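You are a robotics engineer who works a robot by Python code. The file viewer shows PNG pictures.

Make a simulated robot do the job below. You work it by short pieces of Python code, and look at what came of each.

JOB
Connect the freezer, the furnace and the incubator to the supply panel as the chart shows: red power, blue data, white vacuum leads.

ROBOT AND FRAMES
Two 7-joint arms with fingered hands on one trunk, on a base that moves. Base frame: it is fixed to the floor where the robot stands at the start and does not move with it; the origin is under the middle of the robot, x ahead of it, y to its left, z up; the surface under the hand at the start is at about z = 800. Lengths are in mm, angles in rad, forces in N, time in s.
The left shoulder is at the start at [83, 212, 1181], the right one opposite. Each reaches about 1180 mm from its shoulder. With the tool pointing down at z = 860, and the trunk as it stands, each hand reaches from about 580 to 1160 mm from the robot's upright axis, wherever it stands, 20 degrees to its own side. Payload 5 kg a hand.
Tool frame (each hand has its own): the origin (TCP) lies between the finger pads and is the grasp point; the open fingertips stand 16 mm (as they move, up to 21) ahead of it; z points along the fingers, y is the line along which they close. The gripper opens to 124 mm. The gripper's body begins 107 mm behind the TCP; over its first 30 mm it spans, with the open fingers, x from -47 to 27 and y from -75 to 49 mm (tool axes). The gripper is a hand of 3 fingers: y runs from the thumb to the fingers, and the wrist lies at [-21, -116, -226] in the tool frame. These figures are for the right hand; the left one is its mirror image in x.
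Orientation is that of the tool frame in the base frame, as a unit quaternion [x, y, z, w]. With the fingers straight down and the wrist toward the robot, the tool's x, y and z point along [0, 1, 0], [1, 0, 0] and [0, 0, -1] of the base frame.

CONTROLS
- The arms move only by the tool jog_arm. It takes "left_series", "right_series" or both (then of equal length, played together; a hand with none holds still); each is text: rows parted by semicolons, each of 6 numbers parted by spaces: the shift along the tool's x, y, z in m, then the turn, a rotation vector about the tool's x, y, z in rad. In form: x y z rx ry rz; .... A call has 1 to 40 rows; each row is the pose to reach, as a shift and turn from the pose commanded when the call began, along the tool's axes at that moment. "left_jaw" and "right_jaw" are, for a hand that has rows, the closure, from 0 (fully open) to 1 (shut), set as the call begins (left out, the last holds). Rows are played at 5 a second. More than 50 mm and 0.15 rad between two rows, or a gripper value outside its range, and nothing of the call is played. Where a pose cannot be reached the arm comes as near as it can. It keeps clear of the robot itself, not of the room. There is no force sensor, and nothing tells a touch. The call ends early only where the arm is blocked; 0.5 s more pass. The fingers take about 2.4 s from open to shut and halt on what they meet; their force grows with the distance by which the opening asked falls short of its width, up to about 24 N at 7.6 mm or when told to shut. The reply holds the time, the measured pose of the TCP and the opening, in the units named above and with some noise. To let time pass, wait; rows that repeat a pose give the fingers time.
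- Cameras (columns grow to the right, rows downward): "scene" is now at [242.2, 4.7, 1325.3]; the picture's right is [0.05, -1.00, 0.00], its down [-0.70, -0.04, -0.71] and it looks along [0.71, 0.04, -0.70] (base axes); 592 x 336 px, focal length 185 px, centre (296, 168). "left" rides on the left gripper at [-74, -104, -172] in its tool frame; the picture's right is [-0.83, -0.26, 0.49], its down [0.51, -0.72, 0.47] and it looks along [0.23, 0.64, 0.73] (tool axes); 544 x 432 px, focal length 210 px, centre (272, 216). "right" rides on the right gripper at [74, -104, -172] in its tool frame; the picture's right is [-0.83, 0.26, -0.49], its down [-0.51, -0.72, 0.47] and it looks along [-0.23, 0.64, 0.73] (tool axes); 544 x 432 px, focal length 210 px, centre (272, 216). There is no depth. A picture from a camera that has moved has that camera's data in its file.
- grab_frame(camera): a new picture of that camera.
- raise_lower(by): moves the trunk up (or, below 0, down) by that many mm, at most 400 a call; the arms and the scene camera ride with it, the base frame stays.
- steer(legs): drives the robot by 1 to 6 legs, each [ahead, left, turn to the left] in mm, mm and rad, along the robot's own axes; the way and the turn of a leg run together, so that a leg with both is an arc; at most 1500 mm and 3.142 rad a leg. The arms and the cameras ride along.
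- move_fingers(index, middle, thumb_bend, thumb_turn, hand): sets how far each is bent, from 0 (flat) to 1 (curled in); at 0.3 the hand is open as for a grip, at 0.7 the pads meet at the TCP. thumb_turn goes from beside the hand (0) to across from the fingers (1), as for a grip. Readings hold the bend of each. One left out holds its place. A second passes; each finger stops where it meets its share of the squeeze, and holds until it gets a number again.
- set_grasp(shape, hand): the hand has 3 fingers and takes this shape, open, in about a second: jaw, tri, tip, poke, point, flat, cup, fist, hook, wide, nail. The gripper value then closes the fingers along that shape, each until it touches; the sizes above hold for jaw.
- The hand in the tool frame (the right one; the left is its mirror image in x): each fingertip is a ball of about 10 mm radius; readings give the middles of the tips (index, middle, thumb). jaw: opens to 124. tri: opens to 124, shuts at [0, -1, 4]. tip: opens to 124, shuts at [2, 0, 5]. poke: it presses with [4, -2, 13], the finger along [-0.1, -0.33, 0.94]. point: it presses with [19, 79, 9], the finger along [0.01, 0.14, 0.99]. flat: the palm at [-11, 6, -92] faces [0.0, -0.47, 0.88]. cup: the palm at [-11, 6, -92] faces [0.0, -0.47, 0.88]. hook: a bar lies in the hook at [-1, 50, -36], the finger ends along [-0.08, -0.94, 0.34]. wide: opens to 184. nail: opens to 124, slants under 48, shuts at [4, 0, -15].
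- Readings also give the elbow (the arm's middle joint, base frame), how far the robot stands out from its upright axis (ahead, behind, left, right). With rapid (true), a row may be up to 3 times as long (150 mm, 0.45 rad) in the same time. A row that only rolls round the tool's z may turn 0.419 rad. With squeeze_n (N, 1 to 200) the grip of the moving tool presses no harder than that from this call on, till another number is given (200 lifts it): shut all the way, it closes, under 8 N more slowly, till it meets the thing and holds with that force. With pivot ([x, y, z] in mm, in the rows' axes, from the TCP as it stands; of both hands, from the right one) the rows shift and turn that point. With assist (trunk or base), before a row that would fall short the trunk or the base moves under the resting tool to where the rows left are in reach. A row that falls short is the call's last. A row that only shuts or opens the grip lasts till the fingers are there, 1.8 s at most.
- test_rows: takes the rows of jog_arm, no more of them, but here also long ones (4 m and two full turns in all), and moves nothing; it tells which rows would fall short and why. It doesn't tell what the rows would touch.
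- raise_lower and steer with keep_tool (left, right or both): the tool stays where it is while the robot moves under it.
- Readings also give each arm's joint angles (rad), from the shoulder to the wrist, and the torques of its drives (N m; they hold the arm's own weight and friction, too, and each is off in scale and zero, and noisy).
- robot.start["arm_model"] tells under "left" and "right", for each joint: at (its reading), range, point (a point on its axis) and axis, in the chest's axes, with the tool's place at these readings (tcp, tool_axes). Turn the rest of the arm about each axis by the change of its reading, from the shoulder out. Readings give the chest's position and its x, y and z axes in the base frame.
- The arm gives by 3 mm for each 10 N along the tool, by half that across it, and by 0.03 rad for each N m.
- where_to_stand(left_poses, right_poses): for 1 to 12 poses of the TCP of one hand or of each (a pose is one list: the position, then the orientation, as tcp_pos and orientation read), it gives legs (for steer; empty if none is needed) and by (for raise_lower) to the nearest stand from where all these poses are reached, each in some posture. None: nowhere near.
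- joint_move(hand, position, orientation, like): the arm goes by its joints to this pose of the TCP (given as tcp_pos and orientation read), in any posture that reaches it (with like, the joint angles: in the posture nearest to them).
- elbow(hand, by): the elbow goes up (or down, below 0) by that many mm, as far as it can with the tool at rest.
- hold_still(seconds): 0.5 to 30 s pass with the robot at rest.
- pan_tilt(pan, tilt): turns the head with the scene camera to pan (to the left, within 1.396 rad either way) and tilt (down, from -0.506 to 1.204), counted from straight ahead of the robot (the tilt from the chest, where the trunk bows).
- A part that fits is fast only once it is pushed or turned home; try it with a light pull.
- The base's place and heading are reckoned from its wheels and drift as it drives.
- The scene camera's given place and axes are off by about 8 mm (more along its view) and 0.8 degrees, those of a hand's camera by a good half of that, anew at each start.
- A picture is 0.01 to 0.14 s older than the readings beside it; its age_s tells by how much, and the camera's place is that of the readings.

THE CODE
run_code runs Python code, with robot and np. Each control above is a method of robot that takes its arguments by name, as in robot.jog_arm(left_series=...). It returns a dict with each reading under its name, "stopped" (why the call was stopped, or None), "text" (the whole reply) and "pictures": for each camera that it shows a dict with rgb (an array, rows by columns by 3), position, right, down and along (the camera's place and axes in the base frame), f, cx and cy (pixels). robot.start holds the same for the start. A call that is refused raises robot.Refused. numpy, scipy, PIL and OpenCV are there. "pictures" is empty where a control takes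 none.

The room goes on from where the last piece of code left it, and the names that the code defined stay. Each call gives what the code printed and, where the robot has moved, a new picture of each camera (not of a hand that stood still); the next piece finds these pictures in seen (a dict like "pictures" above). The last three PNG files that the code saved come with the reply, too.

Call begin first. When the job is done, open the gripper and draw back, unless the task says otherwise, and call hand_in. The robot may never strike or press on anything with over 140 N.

Request:
begin()

```text
The code runs in /workdir/runs/start0.
time: 0.0
left_tcp_pos: [567.3, 196.4, 1150.6]
left_orientation: [0.707, 0.707, 0.0, -0.001]
left_opening: 123.5
left_shape: jaw
left_bend: [0.3, 0.3, 0.3, 0.97]
left_fingertips: [[-9.3, 70.9, 3.7], [15.2, 71.0, 5.3], [0.2, -72.7, 1.9]]
left_joint angles: [1.812, 0.887, -0.644, 2.36, 1.23, -2.011, 1.127]
left_joint torques: [31.15, 4.72, 12.7, -3.38, -1.1, 0.83, 0.29]
left_elbow: [396.0, 567.8, 1113.0]
right_tcp_pos: [551.2, -238.7, 1172.3]
right_orientation: [0.707, 0.707, 0.0, -0.001]
right_opening: 123.8
right_shape: jaw
right_bend: [0.3, 0.3, 0.3, 0.97]
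right_fingertips: [[8.5, 71.5, 3.1], [-15.3, 72.5, 5.3], [0.0, -72.0, 1.9]]
right_joint angles: [1.792, 0.972, -0.541, 2.361, 1.311, -2.011, 1.063]
right_joint torques: [27.64, 8.4, 13.2, -4.75, -0.78, 0.54, -0.24]
right_elbow: [362.5, -594.0, 1117.5]
trunk travel left (down, up): [-375.0, 188.0]
robot x, y, heading: [1.4, -0.1, -0.004]
stands out: [664.0, 278.0, 660.0, 689.0]
chest position: [65.2, 0.8, 1190.5]
chest axes: [[0.8552, 0.0, -0.5184], [0.0, 1.0, 0.0], [0.5184, 0.0, 0.8552]]
head pan, tilt: [0.052, 0.78]
at 0 s; pictures: scene, right, left
```

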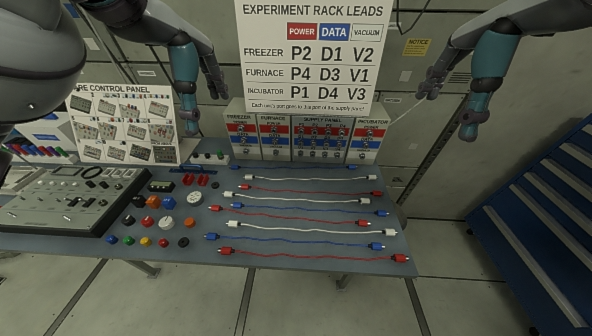

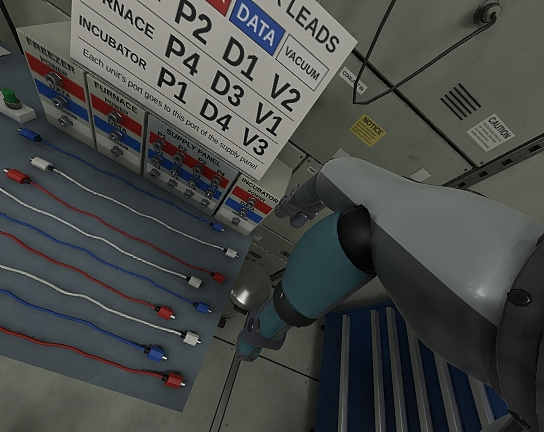

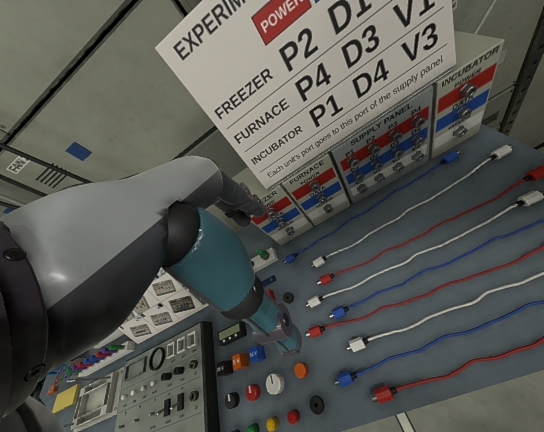

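```python
import cv2, json, time
from PIL import Image
from scipy.spatial.transform import Rotation as Rot
np.set_printoptions(precision=3, suppress=True, linewidth=160)
S=robot.start
print([k for k in S.keys()])
print(S['arm_model'])
for k,p in S['pictures'].items():
    print(k,{a:b for a,b in p.items() if a!='rgb'})
def save(p,name,box=None,s=3):
    im=p['rgb'] if isinstance(p,dict) else p
    if box: im=im[box[1]:box[3],box[0]:box[2]]
    im=cv2.resize(np.ascontiguousarray(im),None,fx=s,fy=s,interpolation=cv2.INTER_CUBIC)
    Image.fromarray(im).save(name)
save(S['pictures']['scene'],'a.png',(180,90,440,290),5)
save(S['pictures']['right'],'b.png',(0,20,300,420),3)
save(S['pictures']['left'],'c.png',(244,20,544,420),3)
```

```text
['stopped', 'text', 'time', 'left_tcp_pos', 'left_orientation', 'left_opening', 'left_shape', 'left_bend', 'left_fingertips', 'left_joint angles', 'left_joint torques', 'left_elbow', 'right_tcp_pos', 'right_orientation', 'right_opening', 'right_shape', 'right_bend', 'right_fingertips', 'right_joint angles', 'right_joint torques', 'right_elbow', 'trunk travel left (down, up)', 'robot x, y, heading', 'stands out', 'chest position', 'chest axes', 'head pan, tilt', 'pictures', 'arm_model']
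{'left': {'at': [1.81113, 0.88645, -0.64472, 2.35916, 1.23081, -2.0101, 1.12696], 'range': [[-1.15192, 2.96706], [-0.40143, 2.56563], [-2.56563, 2.56563], [0.03491, 2.51327], [-2.86234, 2.86234], [-2.00713, 2.00713], [-3.00197, 3.00197]], 'point': [[20.0, 127.9, 0.0], [20.0, 211.7, 0.0], [108.1, 322.9, 21.6], [323.1, 568.8, 103.8], [309.9, 463.2, 203.5], [234.6, 217.8, 359.3], [285.7, 217.8, 338.9]], 'axis': [[0.0, -1.0, 0.0], [-0.238, 0.0, 0.9713], [-0.614, -0.7749, -0.1505], [0.7446, -0.5052, -0.4363], [0.2507, 0.8174, -0.5187], [-0.335, -0.4295, -0.8386], [-0.9286, 0.0, 0.371]], 'slides': [False, False, False, False, False, False, False], 'tcp': [450.6, 196.4, 226.5], 'tool_axes': [[0.0, 1.0, 0.0], [0.8552, 0.0, 0.5184], [0.5184, 0.0, -0.8552]]}, 'right': {'at': [1.79176, 0.97162, -0.54123, 2.36143, 1.31109, -2.0101, 1.06325], 'range': [[-1.15192, 2.96706], [-0.40143, 2.56563], [-2.56563, 2.56563], [0.03491, 2.51327], [-2.86234, 2.86234], [-2.00713, 2.00713], [-3.00197, 3.00197]], 'point': [[20.0, -128.0, 0.0], [20.0, -211.7, 0.0], [99.0, -330.3, 17.7], [291.4, -596.4, 92.5], [278.4, -498.0, 199.3], [208.9, -260.4, 369.3], [260.0, -260.4, 348.9]], 'axis': [[0.0, -1.0, 0.0], [0.2192, 0.0, -0.9757], [0.5502, -0.8258, 0.1236], [-0.8035, -0.4833, 0.3474], [-0.2313, 0.7913, 0.566], [0.3238, -0.486, 0.8118], [0.9287, -0.0007, -0.3709]], 'slides': [False, False, False, False, False, False, False], 'tcp': [424.9, -239.2, 236.5], 'tool_axes': [[0.0006, 1.0, -0.0003], [0.8551, -0.0004, 0.5185], [0.5185, -0.0006, -0.8551]]}}
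scene {'position': array([ 242.2,    4.7, 1325.3]), 'right': array([ 0.053, -0.999,  0.   ]), 'down': array([-0.703, -0.037, -0.71 ]), 'along': array([ 0.709,  0.037, -0.704]), 'f': 185.3, 'cx': 296.0, 'cy': 168.0, 'age_s': 0.093}
right {'position': array([ 446.8, -166.4, 1345.3]), 'right': array([ 0.264, -0.829,  0.493]), 'down': array([-0.721, -0.509, -0.47 ]), 'along': array([ 0.641, -0.231, -0.732]), 'f': 210.0, 'cx': 272.0, 'cy': 216.0, 'age_s': 0.097}
left {'position': array([ 462.9,  121.8, 1323.8]), 'right': array([-0.261, -0.83 , -0.492]), 'down': array([-0.722,  0.506, -0.471]), 'along': array([ 0.641,  0.232, -0.732]), 'f': 210.0, 'cx': 272.0, 'cy': 216.0, 'age_s': 0.097}
at 0 s; pictures: a.png, b.png, c.png
```

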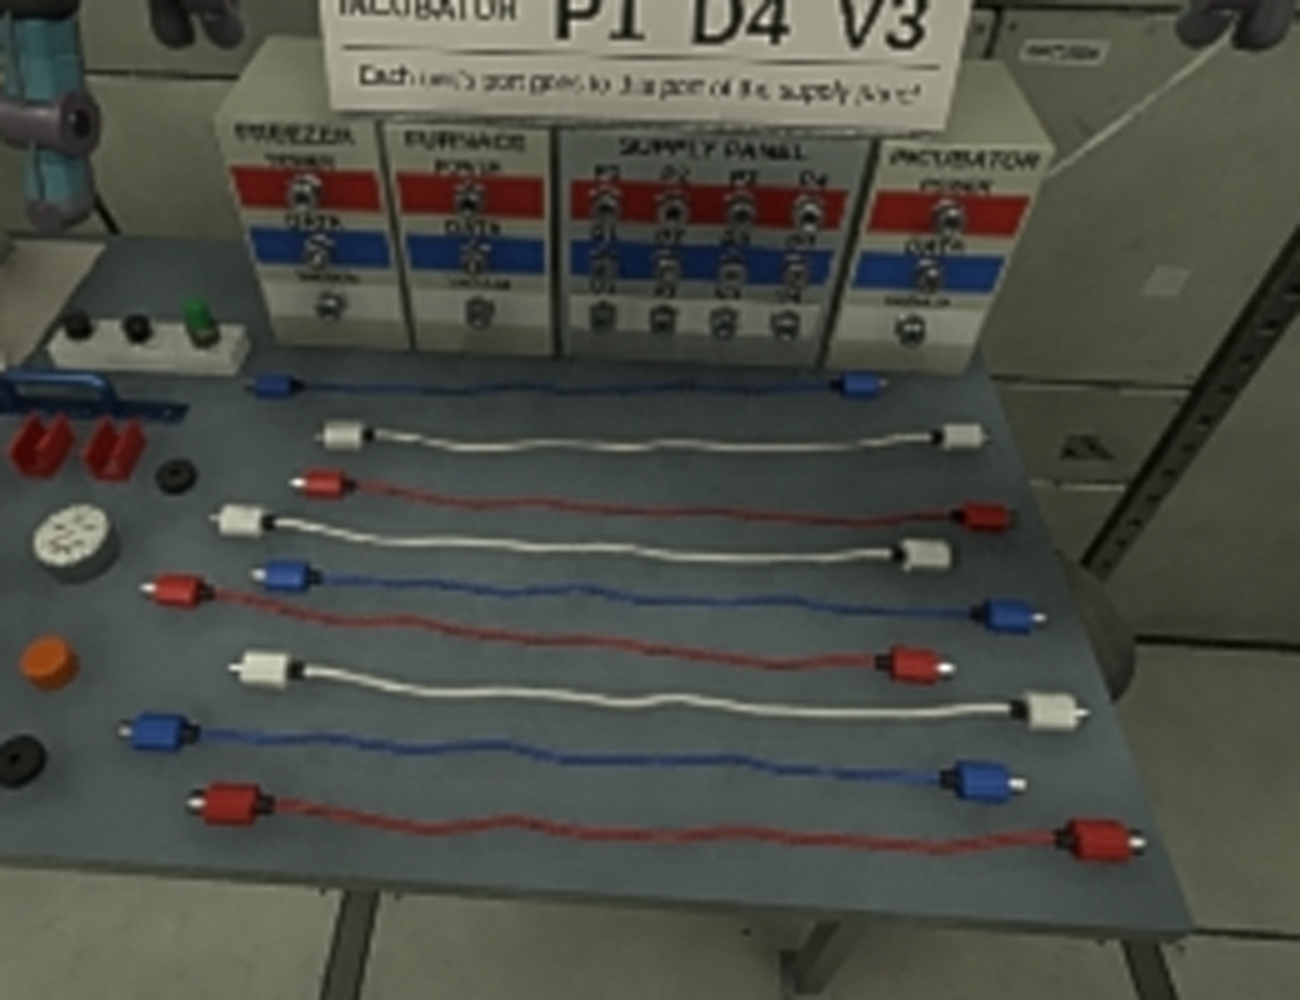

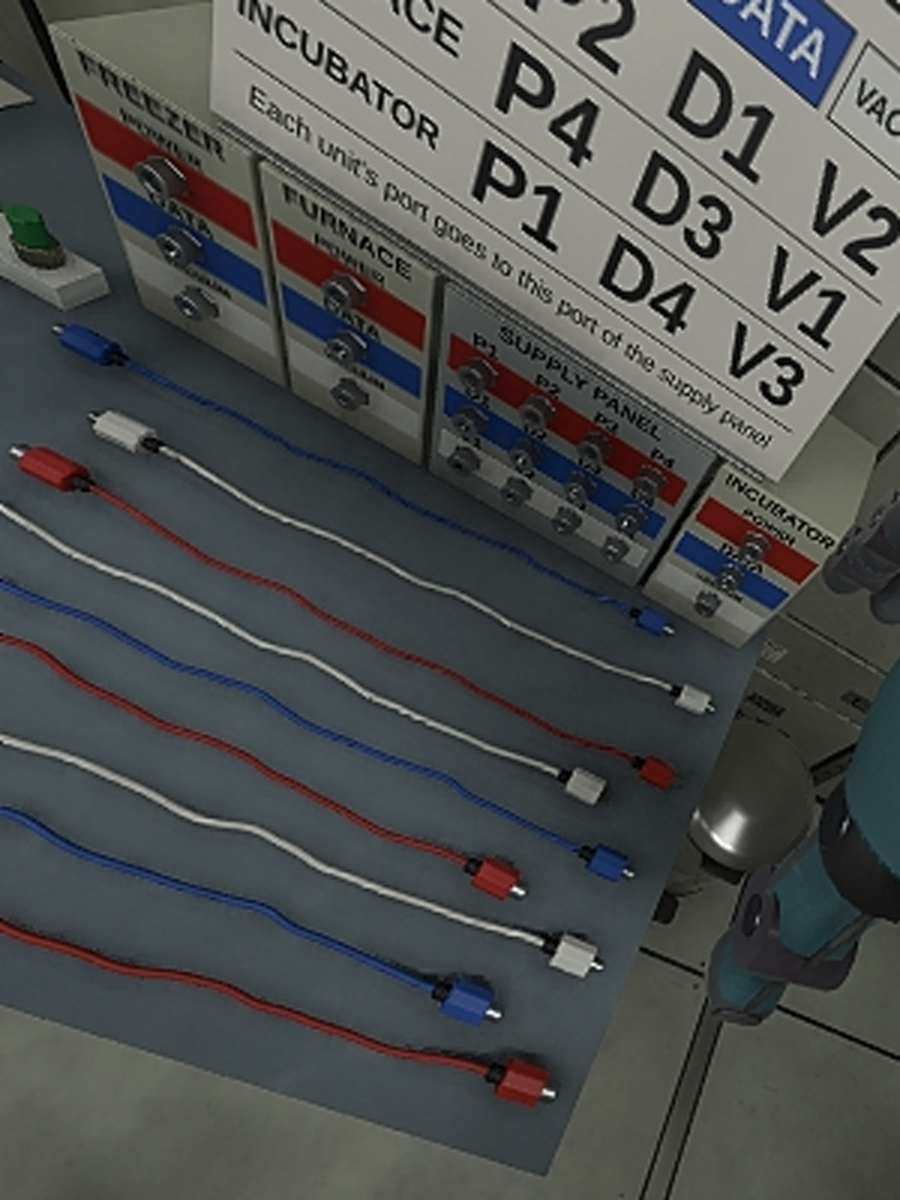

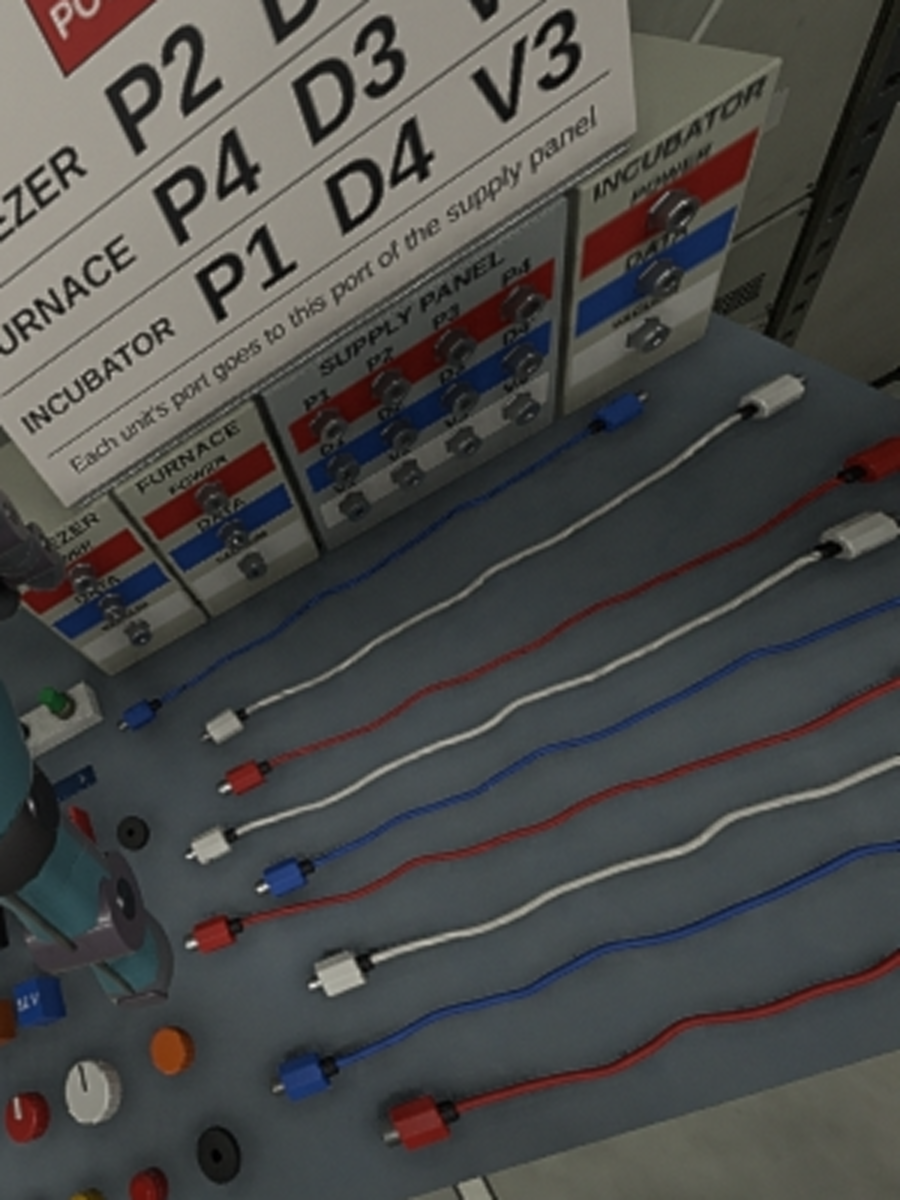

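```python
def ray(p,u,v):
    d=p['along']+p['right']*(u-p['cx'])/p['f']+p['down']*(v-p['cy'])/p['f']
    return np.array(p['position'],float),d/np.linalg.norm(d)
def proj(p,X):
    d=np.array(X,float)-p['position']
    z=d@p['along']
    return np.stack([p['cx']+p['f']*(d@p['right'])/z,p['cy']+p['f']*(d@p['down'])/z],-1)
def tri(obs):
    A=np.zeros((3,3));b=np.zeros(3)
    for p,u,v in obs:
        o,d=ray(p,u,v);M=np.eye(3)-np.outer(d,d);A+=M;b+=M@o
    X=np.linalg.solve(A,b)
    return X,[np.round(proj(p,X)-[u,v],1).tolist() for p,u,v in obs]
def onz(p,u,v,z):
    o,d=ray(p,u,v);return o+d*(z-o[2])/d[2]
P0=S['pictures']
def A(x,y): return (P0['scene'],180+x/5,90+y/5)
def B(x,y): return (P0['right'],x/3,20+y/3)
def C(x,y): return (P0['left'],244+x/3,20+y/3)
pts={'frP':(A(303,194),B(155,180),C(80,583)),'frD':(A(317,252),B(175,248),C(110,612)),'frV':(A(329,307),B(191,305),C(137,634)),
'fuP':(A(468,201),B(340,294),C(211,499)),'fuV':(A(480,313),B(347,396),C(254,566)),
'P1':(A(605,207),B(472,377),C(329,430)),'P4':(A(808,214),B(646,485),C(525,304)),'V1':(A(602,318),B(461,461),C(355,508)),'V4':(A(786,326),B(613,551),C(524,410)),
'inP':(A(950,218),B(753,546),C(680,211)),'inV':(A(910,331),B(706,604),C(652,337)),
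'b1L':(A(273,385),B(88,345),C(139,715)),'b1R':(A(860,385),B(652,622),C(620,410)),
'w1L':(A(343,434),B(122,430),C(224,724)),'w1R':(A(963,436),B(694,699),C(776,395)),
'r1L':(A(325,484),B(48,467),C(241,779)),
'frbl':(A(277,345),B(141,307),C(108,673)),'inbr':(A(975,373),B(738,647),C(700,345)),'intr':(A(1054,147),B(840,527),C(781,60)),
}
for k,o in pts.items():
    X,e=tri(o);print(k,X,e)
for k,xy in {'r3L':(230,803),'r3R':(1098,840),'b3L':(158,732),'b3R':(983,781),'w3L':(265,668),'w3R':(1051,711),'r2L':(177,591),'r2R':(915,664),'b2L':(287,576),'b2R':(1008,616),'w2L':(241,520),'w2R':(925,554),'r1R':(985,516),'corner':(1195,928),'edgeL':(0,850)}.items():
    print(k,onz(*A(*xy),810))
```

```text
frP [790.638 233.864 959.548] [[-1.1, 1.3], [-0.5, -2.2], [1.6, -1.7]]
frD [790.083 233.564 909.036] [[-1.0, 1.3], [-0.7, -2.1], [1.5, -1.8]]
frV [790.159 233.134 857.916] [[-0.6, 0.9], [-0.2, -1.7], [1.1, -0.8]]
fuP [794.51  115.409 956.116] [[-0.6, 1.1], [0.3, -2.1], [1.3, -0.6]]
fuV [791.39  113.659 856.017] [[-0.4, 0.9], [0.1, -1.6], [1.0, -0.6]]
P1 [794.853  18.31  953.55 ] [[-0.6, 1.2], [0.3, -1.9], [1.3, -1.0]]
P4 [ 796.106 -126.477  953.237] [[0.1, 1.0], [0.5, -2.4], [1.3, 0.4]]
V1 [793.97   18.126 852.852] [[-0.4, 0.9], [0.1, -1.4], [0.9, -0.7]]
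V4 [ 794.775 -126.537  850.595] [[-0.0, 0.9], [0.2, -1.7], [1.0, -0.3]]
inP [ 795.744 -224.619  954.581] [[0.2, 0.7], [0.0, -1.3], [0.7, -0.3]]
inV [ 794.606 -223.38   850.617] [[0.4, 0.8], [-0.1, -1.5], [0.6, -0.2]]
b1L [737.149 269.71  821.676] [[-0.4, 1.0], [-0.8, -1.8], [0.9, -1.0]]
b1R [ 774.627 -190.143  810.433] [[0.3, 0.7], [0.2, -1.9], [1.0, 0.5]]
w1L [690.268 203.195 822.01 ] [[-0.2, 0.8], [-0.2, -1.7], [0.8, -0.5]]
w1R [ 722.795 -258.292  811.351] [[0.4, 0.7], [-0.0, -1.7], [1.0, 0.1]]
r1L [643.853 207.829 819.852] [[-0.9, 1.0], [0.0, -1.8], [1.5, -1.0]]
frbl [798.537 288.244 809.302] [[-0.6, 0.6], [0.4, -1.6], [1.2, -0.2]]
inbr [ 804.747 -282.902  796.335] [[-1.8, 1.2], [0.6, -0.7], [2.8, -2.5]]
intr [ 805.148 -275.327 1010.144] [[-0.9, -0.4], [0.3, 1.3], [0.2, -0.9]]
r3L [432.153 205.753 810.   ]
r3R [ 437.528 -260.053  810.   ]
b3L [469.397 259.999 810.   ]
b3R [ 465.947 -207.129  810.   ]
w3L [512.265 210.296 810.   ]
w3R [ 509.496 -257.332  810.   ]
r2L [562.92  283.271 810.   ]
r2R [ 535.768 -183.949  810.   ]
b2L [578.022 215.244 810.   ]
b2R [ 572.593 -249.623  810.   ]
w2L [621.531 259.735 810.   ]
w2R [ 617.803 -207.081  810.   ]
r1R [ 652.234 -255.442  810.   ]
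corner [ 397.46  -293.942  810.   ]
edgeL [401.891 318.885 810.   ]
at 0 s; pictures: none, as the robot has not moved
```

```python
import datetime
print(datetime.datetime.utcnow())
last=dict(S)
def upd(r):
    global last
    last=r
    if r.get('stopped'): print('STOPPED:',r['stopped'])
    return r
def pose(h,r=None):
    r=r or last
    return np.array(r[h+'_tcp_pos'],float),Rot.from_quat(r[h+'_orientation']).as_matrix()
def Rz(a): return Rot.from_rotvec([0,0,a]).as_matrix()
def Rx(a): return Rot.from_rotvec([a,0,0]).as_matrix()
def Ry(a): return Rot.from_rotvec([0,a,0]).as_matrix()
D=np.pi/180
def Rgr(h,yaw,a):
    # plug pin direction yaw (about z, 0 = +x), tool tilted by a toward the pin
    z=np.array([np.sin(a),0,-np.cos(a)]); y=np.array([0,1.,0]) if h=='right' else np.array([0,-1.,0])
    return Rz(yaw)@np.stack([np.cross(y,z),y,z],1)
def P7(p,R): return list(map(float,p))+list(map(float,Rot.from_matrix(R).as_quat()))
for a in (20,35,50):
    Rp=[P7([x,y,815],Rgr('right',-90*D,a*D)) for x,y in ((437,-260),(775,-190),(535,-184))]+[P7([770,y,z],Rgr('right',0,a*D)) for y in (18,-224) for z in (853,953)]
    Lp=[P7([x,y,815],Rgr('left',90*D,a*D)) for x,y in ((432,205),(737,270),(562,283))]+[P7([770,y,z],Rgr('left',0,a*D)) for y in (-78,233) for z in (853,953)]
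    r=robot.where_to_stand(left_poses=Lp,right_poses=Rp); print(a,r['text'])
r=upd(robot.pan_tilt(pan=1.39,tilt=1.0)); save(r['pictures']['scene'],'a.png',s=2)
r=upd(robot.pan_tilt(pan=-1.39,tilt=1.0)); save(r['pictures']['scene'],'b.png',s=2)
r=upd(robot.pan_tilt(pan=0,tilt=0.7))
print(r['text'])
```

```text
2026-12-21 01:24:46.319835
20 legs: []
by: 100.0
35 legs: []
by: 100.0
50 legs: []
by: 100.0
Traceback (most recent call last):
  File "code3", line 26, in <module>
    r=upd(robot.pan_tilt(pan=1.39,tilt=1.0)); save(r['pictures']['scene'],'a.png',s=2)
                                                   ~~~~~~~~~~~~~^^^^^^^^^
KeyError: 'scene'
at 2 s; pictures: scene
```

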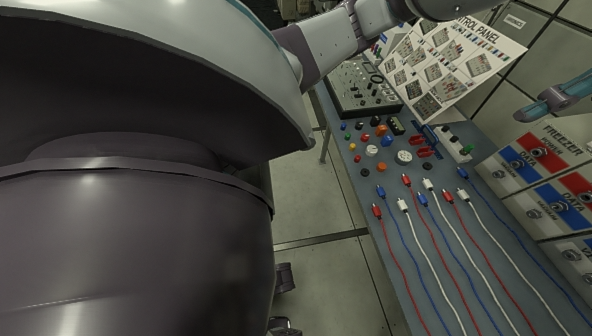

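```python
def grab(c):
    r=robot.grab_frame(camera=c)
    return r['pictures'][c]
r=upd(robot.pan_tilt(pan=-1.39,tilt=0.6)); save(grab('scene'),'b.png',s=2)
r=upd(robot.pan_tilt(pan=0,tilt=0.7))
print(r['text'])
print(robot.grab_frame(camera='right').keys())
AM=S['arm_model']
def fk(h,q,full=False):
    m=AM[h]; R=np.eye(3); t=np.zeros(3); pts=[]
    for i in range(7):
        ax=np.array(m['axis'][i]);ax=ax/np.linalg.norm(ax);p=np.array(m['point'][i])
        pts.append(R@p+t)
        Ri=Rot.from_rotvec(ax*(q[i]-m['at'][i])).as_matrix()
        t=t+R@(p-Ri@p); R=R@Ri
    T=np.array(m['tool_axes']).T
    if full: return R@np.array(m['tcp'])+t,R@T,pts
    return R@np.array(m['tcp'])+t,R@T
from scipy.optimize import least_squares
def ik(h,p,R,chest=None,q0=None,w=3.0):
    cp,cR=chest if chest else (np.array(last['chest position']),np.array(last['chest axes']).T)
    pc=cR.T@(np.array(p)-cp);Rc=cR.T@R
    rg=np.array(AM[h]['range']);mid=rg.mean(1);half=(rg[:,1]-rg[:,0])/2
    q0=np.clip(q0 if q0 is not None else AM[h]['at'],rg[:,0]+.02,rg[:,1]-.02)
    def f(q):
        a,b=fk(h,q)
        return np.r_[a-pc,300*Rot.from_matrix(b@Rc.T).as_rotvec(),w*((q-mid)/half)**3]
    s=least_squares(f,q0,bounds=(rg[:,0],rg[:,1]))
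    a,b,pts=fk(h,s.x,True)
    return s.x,np.linalg.norm(s.fun[:6]),np.min(np.minimum(s.x-rg[:,0],rg[:,1]-s.x)),cR@pts[3]+cp
cp,cR=np.array(last['chest position']),np.array(last['chest axes']).T
for back in (0,120,240):
  for a in (30,45):
    print('back',back,'a',a)
    for p,yaw in (([437,-260,815],-90),([775,-190,815],-90),([770,18,853],0),([770,-224,953],0),([620,-250,953],0)):
        q,e,m,el=ik('right',p,Rgr('right',yaw*D,a*D),(cp-[back,0,0],cR))
        print('  ',p,yaw,q.round(2),round(e,1),round(m,2),el.round())
```

```text
time: 6.7
left_tcp_pos: [567.2, 196.5, 1150.6]
left_orientation: [0.707, 0.707, 0.0, -0.001]
left_opening: 123.5
left_shape: jaw
left_bend: [0.3, 0.3, 0.3, 0.97]
left_fingertips: [[-9.3, 70.9, 3.7], [15.2, 71.0, 5.3], [0.2, -72.7, 1.9]]
left_joint angles: [1.812, 0.887, -0.644, 2.36, 1.23, -2.011, 1.127]
left_joint torques: [31.04, 4.84, 12.47, -3.28, -1.21, 0.97, 0.26]
left_elbow: [396.0, 567.8, 1113.0]
right_tcp_pos: [551.2, -238.7, 1172.3]
right_orientation: [0.707, 0.707, 0.0, -0.001]
right_opening: 123.7
right_shape: jaw
right_bend: [0.3, 0.3, 0.3, 0.97]
right_fingertips: [[8.5, 71.5, 3.1], [-15.3, 72.5, 5.3], [0.0, -72.0, 1.9]]
right_joint angles: [1.792, 0.972, -0.541, 2.361, 1.311, -2.011, 1.063]
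right_joint torques: [27.43, 7.7, 13.5, -5.12, -0.74, 0.51, -0.25]
right_elbow: [362.5, -594.0, 1117.5]
trunk travel left (down, up): [-375.0, 188.0]
robot x, y, heading: [1.4, -0.1, -0.004]
stands out: [664.0, 278.0, 660.0, 689.0]
chest position: [65.2, 0.8, 1190.5]
chest axes: [[0.8552, 0.0, -0.5183], [0.0, 1.0, 0.0], [0.5183, 0.0, 0.8552]]
head pan, tilt: [0.0, 0.7]
dict_keys(['stopped', 'text', 'taken', 'pictures'])
back 0 a 30
   [437, -260, 815] -90 [ 1.71  0.95 -1.73  2.51  0.43 -2.01  1.34] 54.7 0.0 [ 363. -580. 1055.]
   [775, -190, 815] -90 [ 1.93  0.69 -1.67  1.86  0.58 -1.6   1.07] 0.0 0.4 [ 467. -487. 1102.]
   [770, 18, 853] 0 [ 1.58  0.63 -1.14  1.84  1.1  -0.97 -0.66] 0.0 0.68 [ 439. -465.  986.]
   [770, -224, 953] 0 [ 1.58  1.01 -0.92  1.86  1.57 -1.04 -1.05] 0.0 0.65 [ 333. -601. 1057.]
   [620, -250, 953] 0 [ 1.33  1.31 -0.75  2.23  1.59 -0.93 -0.95] 0.0 0.28 [ 207. -666. 1094.]
back 0 a 45
   [437, -260, 815] -90 [ 2.27  0.52 -2.43  2.51  0.77 -1.99  1.86] 28.0 0.0 [ 508. -428. 1220.]
   [775, -190, 815] -90 [ 2.02  0.56 -1.86  1.8   0.56 -1.75  1.06] 0.0 0.26 [ 503. -436. 1129.]
   [770, 18, 853] 0 [ 1.43  0.64 -1.06  1.95  0.77 -0.88 -0.66] 0.0 0.56 [ 405. -472.  940.]
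   [770, -224, 953] 0 [ 1.42  1.07 -0.82  1.99  1.37 -0.83 -1.09] 0.0 0.52 [ 293. -617. 1035.]
   [620, -250, 953] 0 [ 1.12  1.4  -0.64  2.34  1.36 -0.66 -0.95] 0.0 0.17 [ 162. -679. 1109.]
back 120 a 30
   [437, -260, 815] -90 [ 1.85  1.   -1.74  2.42  0.46 -1.8   1.25] 0.1 0.1 [ 239. -594. 1099.]
   [775, -190, 815] -90 [ 1.85  0.55 -1.51  1.49  0.54 -1.48  0.85] 0.0 0.53 [ 374. -431. 1070.]
   [770, 18, 853] 0 [ 1.64  0.48 -1.09  1.47  1.25 -0.96 -0.94] 0.0 0.88 [ 361. -403.  994.]
   [770, -224, 953] 0 [ 1.68  0.8  -0.93  1.49  1.58 -1.12 -1.24] 0.0 0.89 [ 293. -533. 1049.]
   [620, -250, 953] 0 [ 1.52  1.09 -0.87  1.93  1.6  -1.03 -1.07] 0.0 0.59 [ 178. -623. 1062.]
back 120 a 45
   [437, -260, 815] -90 [ 2.1   0.78 -2.09  2.36  0.53 -1.96  1.37] 0.1 0.05 [ 323. -526. 1157.]
   [775, -190, 815] -90 [ 1.86  0.46 -1.59  1.43  0.41 -1.62  0.78] 0.0 0.38 [ 393. -391. 1069.]
   [770, 18, 853] 0 [ 1.52  0.52 -1.04  1.61  0.97 -0.81 -0.91] 0.0 0.9 [ 331. -420.  955.]
   [770, -224, 953] 0 [ 1.52  0.85 -0.81  1.65  1.42 -0.92 -1.29] 0.0 0.86 [ 254. -552. 1011.]
   [620, -250, 953] 0 [ 1.33  1.15 -0.74  2.05  1.42 -0.81 -1.11] 0.0 0.46 [ 135. -637. 1043.]
back 240 a 30
   [437, -260, 815] -90 [ 1.86  0.91 -1.64  2.14  0.51 -1.66  1.1 ] 0.0 0.35 [ 151. -568. 1096.]
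   [775, -190, 815] -90 [ 1.79  0.33 -1.28  1.01  0.43 -1.31  0.57] 0.0 0.69 [ 285. -332. 1040.]
   [770, 18, 853] 0 [ 1.74  0.27 -1.04  0.96  1.4  -0.96 -1.29] 0.0 0.67 [ 286. -306. 1025.]
   [770, -224, 953] 0 [ 1.79  0.54 -0.89  0.99  1.57 -1.2  -1.5 ] 0.0 0.81 [ 252. -433. 1067.]
   [620, -250, 953] 0 [ 1.64  0.88 -0.91  1.57  1.61 -1.11 -1.23] 0.0 0.9 [ 143. -561. 1050.]
back 240 a 45
   [437, -260, 815] -90 [ 1.99  0.78 -1.87  2.09  0.48 -1.83  1.1 ] 0.0 0.18 [ 203. -522. 1122.]
   [775, -190, 815] -90 [ 1.75  0.23 -1.25  0.93  0.18 -1.41  0.48] 0.0 0.59 [ 288. -286. 1020.]
   [770, 18, 853] 0 [ 1.65  0.35 -1.04  1.17  1.21 -0.74 -1.25] 0.0 0.75 [ 261. -346.  988.]
   [770, -224, 953] 0 [ 1.63  0.61 -0.77  1.22  1.45 -1.   -1.55] 0.0 1.01 [ 215. -463. 1015.]
   [620, -250, 953] 0 [ 1.46  0.92 -0.77  1.72  1.45 -0.92 -1.3 ] 0.0 0.79 [ 103. -577. 1013.]
at 7 s; pictures: scene, b.png
```

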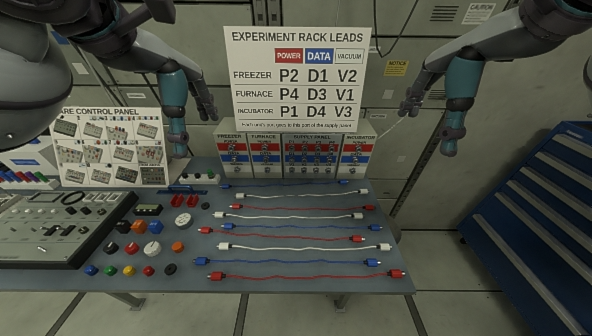

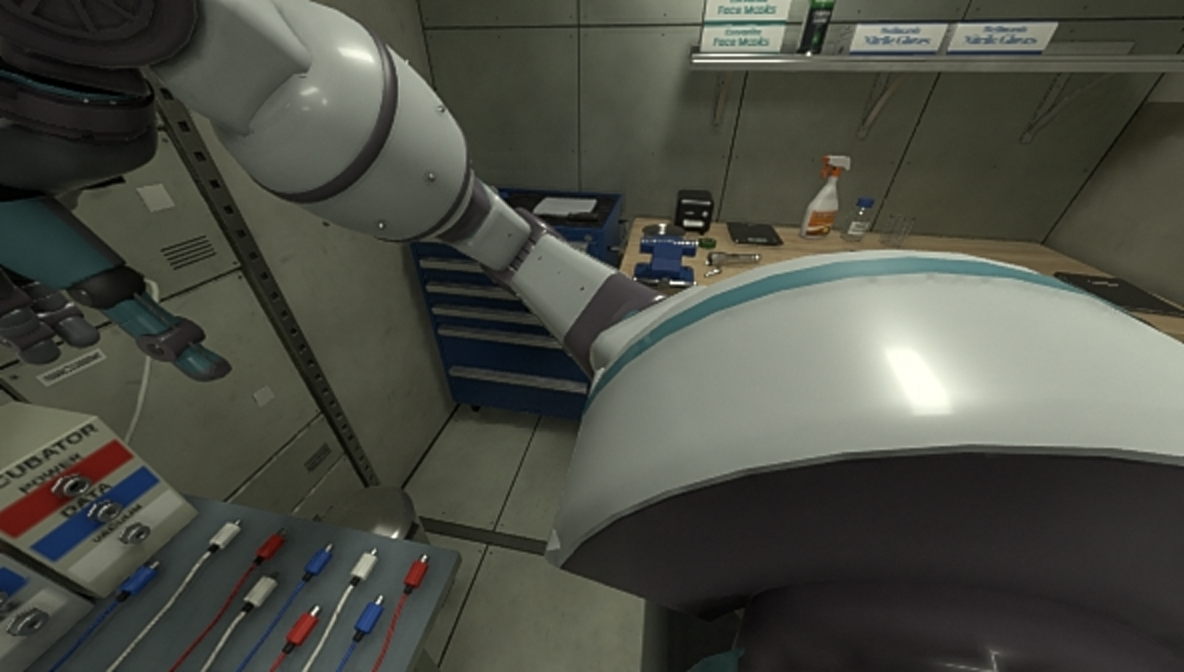

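```python
r=upd(robot.steer(legs=[[-200,0,0]]))
print(r['text']); print(r['pictures'].keys())
```

```text
time: 8.9
left_tcp_pos: [369.9, 196.9, 1151.6]
left_orientation: [0.707, 0.707, 0.0, -0.001]
left_opening: 123.5
left_shape: jaw
left_bend: [0.3, 0.3, 0.3, 0.97]
left_fingertips: [[-9.3, 70.9, 3.7], [15.2, 71.0, 5.3], [0.2, -72.7, 1.9]]
left_joint angles: [1.812, 0.887, -0.644, 2.36, 1.23, -2.011, 1.127]
left_joint torques: [30.72, 4.19, 14.05, -4.37, -1.07, 0.8, 0.29]
left_elbow: [195.7, 565.9, 1110.7]
right_tcp_pos: [351.9, -239.7, 1172.7]
right_orientation: [0.707, 0.707, 0.0, -0.001]
right_opening: 123.7
right_shape: jaw
right_bend: [0.3, 0.3, 0.3, 0.97]
right_fingertips: [[8.5, 71.5, 3.1], [-15.3, 72.5, 5.3], [0.0, -72.0, 1.9]]
right_joint angles: [1.792, 0.972, -0.541, 2.361, 1.311, -2.011, 1.063]
right_joint torques: [27.36, 7.64, 12.88, -4.64, -0.76, 0.56, -0.19]
right_elbow: [161.7, -598.2, 1118.2]
trunk travel left (down, up): [-375.0, 188.0]
robot x, y, heading: [-199.9, -2.7, 0.004]
stands out: [664.0, 278.0, 660.0, 689.0]
chest position: [-133.7, -0.2, 1191.3]
chest axes: [[0.8549, -0.0003, -0.5188], [0.0004, 1.0, 0.0], [0.5188, -0.0002, 0.8549]]
head pan, tilt: [0.0, 0.7]
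dict_keys([])
at 9 s; pictures: scene, right, left
```

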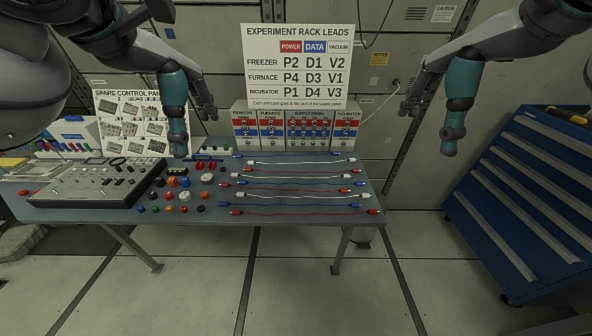

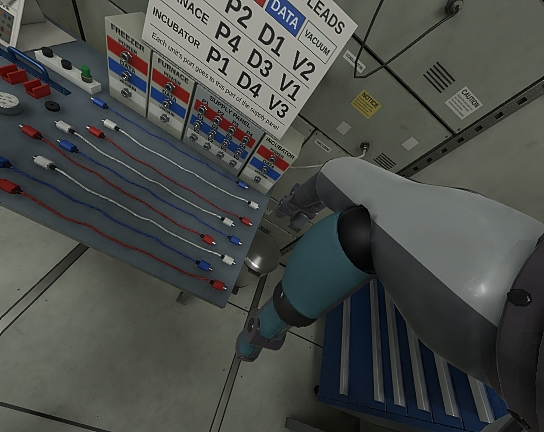

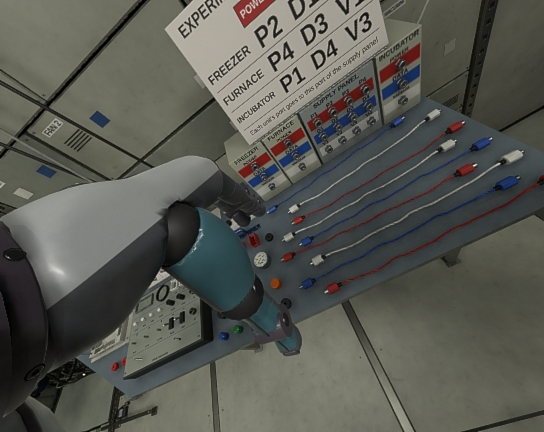

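```python
from scipy.spatial.transform import Slerp
def mkrows(p0,R0,way,step=25,astep=0.10):
    # way: list of (p,R) -> list of 6-vectors relative to (p0,R0)
    rows=[];pp,Rp=p0,R0
    for p,R in way:
        p=np.array(p,float)
        rv=Rot.from_matrix(Rp.T@R).as_rotvec()
        n=max(1,int(np.ceil(max(np.linalg.norm(p-pp)/step,np.linalg.norm(rv)/astep))))
        for i in range(1,n+1):
            s=i/n; pi=pp+(p-pp)*s; Ri=Rp@Rot.from_rotvec(rv*s).as_matrix()
            rows.append((pi,Ri))
        pp,Rp=p,R
    return rows
def fmt(p0,R0,rows):
    return '; '.join(' '.join('%.5f'%x for x in np.r_[R0.T@(p-p0)/1000,Rot.from_matrix(R0.T@R).as_rotvec()]) for p,R in rows)
def go(right=None,left=None,step=25,astep=0.10,jaw={},test=False,**kw):
    W={h:(w if isinstance(w,list) else [w]) for h,w in (('right',right),('left',left)) if w is not None}
    st={h:pose(h) for h in W}
    rows={h:mkrows(*st[h],W[h],step,astep) for h in W}
    n=max(len(v) for v in rows.values())
    for h in rows: rows[h]+= [rows[h][-1]]*(n-len(rows[h]))
    for i in range(0,n,40):
        a={h+'_series':fmt(*st[h],rows[h][i:i+40]) for h in rows}
        if test:
            print(robot.test_rows(**a)['text']); return
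        if i==0: a.update({h+'_jaw':v for h,v in jaw.items()})
        r=upd(robot.jog_arm(**a,**kw))
        if r['stopped']: break
        st={h:rows[h][min(i+39,n-1)] for h in rows}
    return r
def err(h,p,R):
    a,b=pose(h); return (np.array(p)-a).round(1),Rot.from_matrix(R@b.T).as_rotvec().round(3)
def show(h):
    print(h,last[h+'_tcp_pos'],last[h+'_orientation'],'open',last[h+'_opening'],'q',last[h+'_joint angles'],'el',last[h+'_elbow'])
tR=([560,-170,1020],Rgr('right',0,35*D)); tL=([560,170,1020],Rgr('left',0,35*D))
go(right=tR,left=tL,test=True)
r=go(right=tR,left=tL)
print(err('right',*tR),err('left',*tL)); show('right');show('left'); print(r['pictures'].keys(), r['chest position'])
```

```text
every row is in reach
left fingertips at the last pose, as now bent (base frame): [[554.0, 98.0, 1012.0], [575.0, 98.0, 1025.0], [560.0, 241.0, 1018.0]]
right fingertips at the last pose, as now bent (base frame): [[555.0, -100.0, 1012.0], [576.0, -99.0, 1026.0], [561.0, -243.0, 1019.0]]
(array([-0.4,  0.7, -1.2]), array([0.002, 0.003, 0.001])) (array([ 1.3,  1.8, -0.5]), array([0.004, 0.003, 0.001]))
right [560.4, -170.7, 1021.2] [0.0, 0.953, -0.001, 0.302] open 123.8 q [1.571, 0.915, -0.785, 1.967, 1.41, -1.138, -0.901] el [161.7, -576.7, 1041.8]
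left [558.7, 168.2, 1020.5] [0.953, 0.0, 0.302, 0.002] open 123.5 q [1.607, 0.941, -0.843, 1.969, 1.436, -1.094, -0.895] el [161.2, 582.5, 1054.7]
dict_keys([]) [-134.7, -0.5, 1192.6]
at 13 s; pictures: scene, right, left
```

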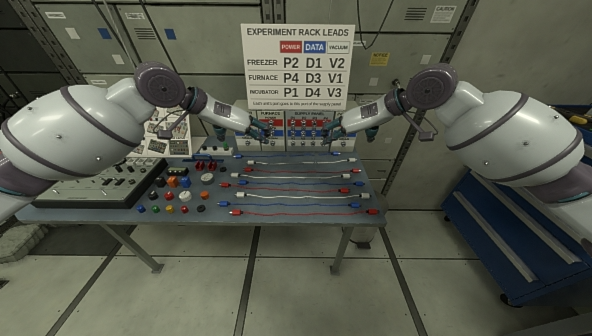

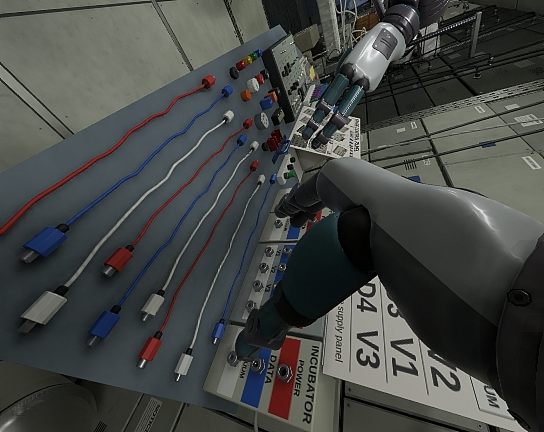

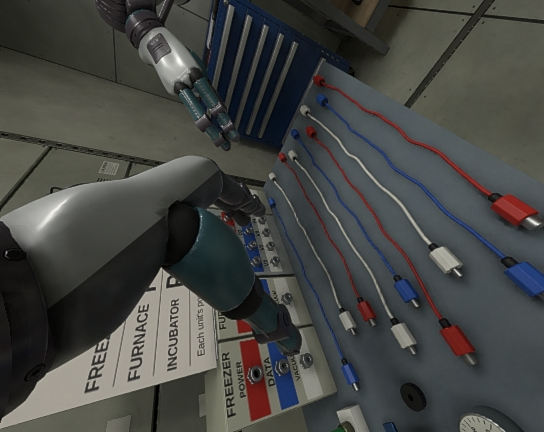

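```python
def jaw(h,v,n=1,**kw):
    return upd(robot.jog_arm(**{h+'_series':'; '.join(['0 0 0 0 0 0']*n),h+'_jaw':v},**kw))
tiles=[]
for sh in ('jaw','tri','tip','nail'):
    upd(robot.set_grasp(shape=sh,hand='right'))
    for v in (0.6,0.7,0.82):
        r=jaw('right',v,3)
        print(sh,v,r['right_opening'],r['right_bend'],r['right_fingertips'])
    p=grab('right'); tiles.append(p['rgb'][150:360,170:380])
save(np.vstack([np.hstack(tiles[:2]),np.hstack(tiles[2:])]),'a.png',s=3)
p=grab('left'); save(p,'b.png',(120,0,300,180),5)
save(grab('right'),'c.png',(0,200,330,432),4)
```

```text
jaw 0.6 49.2 [0.54, 0.54, 0.54, 1.0] [[8.0, 33.5, 4.6], [-15.6, 34.5, 5.8], [0.1, -35.9, 3.6]]
jaw 0.7 37.9 [0.58, 0.58, 0.58, 1.0] [[8.4, 28.2, 5.2], [-14.8, 29.1, 5.1], [0.1, -29.2, 3.0]]
jaw 0.82 23.0 [0.63, 0.63, 0.63, 1.0] [[7.5, 20.1, 4.1], [-14.3, 21.6, 3.9], [-0.2, -21.5, 3.1]]
tri 0.6 49.8 [0.54, 0.54, 0.54, 1.0] [[12.1, 33.7, 4.9], [-13.5, 34.6, 4.4], [-0.1, -34.8, 2.9]]
tri 0.7 37.7 [0.58, 0.58, 0.58, 1.0] [[12.0, 28.0, 4.8], [-12.3, 28.1, 4.2], [-0.4, -28.9, 3.3]]
tri 0.82 21.3 [0.63, 0.63, 0.63, 1.0] [[12.0, 20.3, 5.4], [-13.2, 20.8, 5.5], [0.3, -21.8, 3.7]]
tip 0.6 47.3 [0.53, 0.93, 0.54, 1.0] [[-0.1, 33.9, 4.9], [-13.1, -4.0, -56.3], [0.7, -34.4, 2.7]]
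tip 0.7 36.6 [0.57, 0.93, 0.58, 1.0] [[0.2, 27.3, 5.3], [-13.1, -4.0, -56.3], [0.1, -29.0, 4.7]]
tip 0.82 21.2 [0.62, 0.93, 0.63, 1.0] [[1.5, 19.7, 4.7], [-13.1, -4.0, -56.3], [-0.9, -21.1, 3.1]]
nail 0.6 50.1 [0.62, 0.93, 0.43, 1.0] [[2.7, 33.5, -13.6], [-13.1, -4.0, -56.3], [2.2, -36.3, -15.1]]
nail 0.7 37.2 [0.7, 0.93, 0.5, 1.0] [[3.9, 28.2, -15.2], [-13.1, -4.0, -56.3], [2.6, -29.1, -16.1]]
nail 0.82 22.5 [0.72, 0.93, 0.5, 1.0] [[5.2, 20.8, -15.8], [-13.1, -4.0, -56.3], [3.2, -22.4, -15.7]]
at 37 s; pictures: scene, right, a.png, b.png, c.png
```

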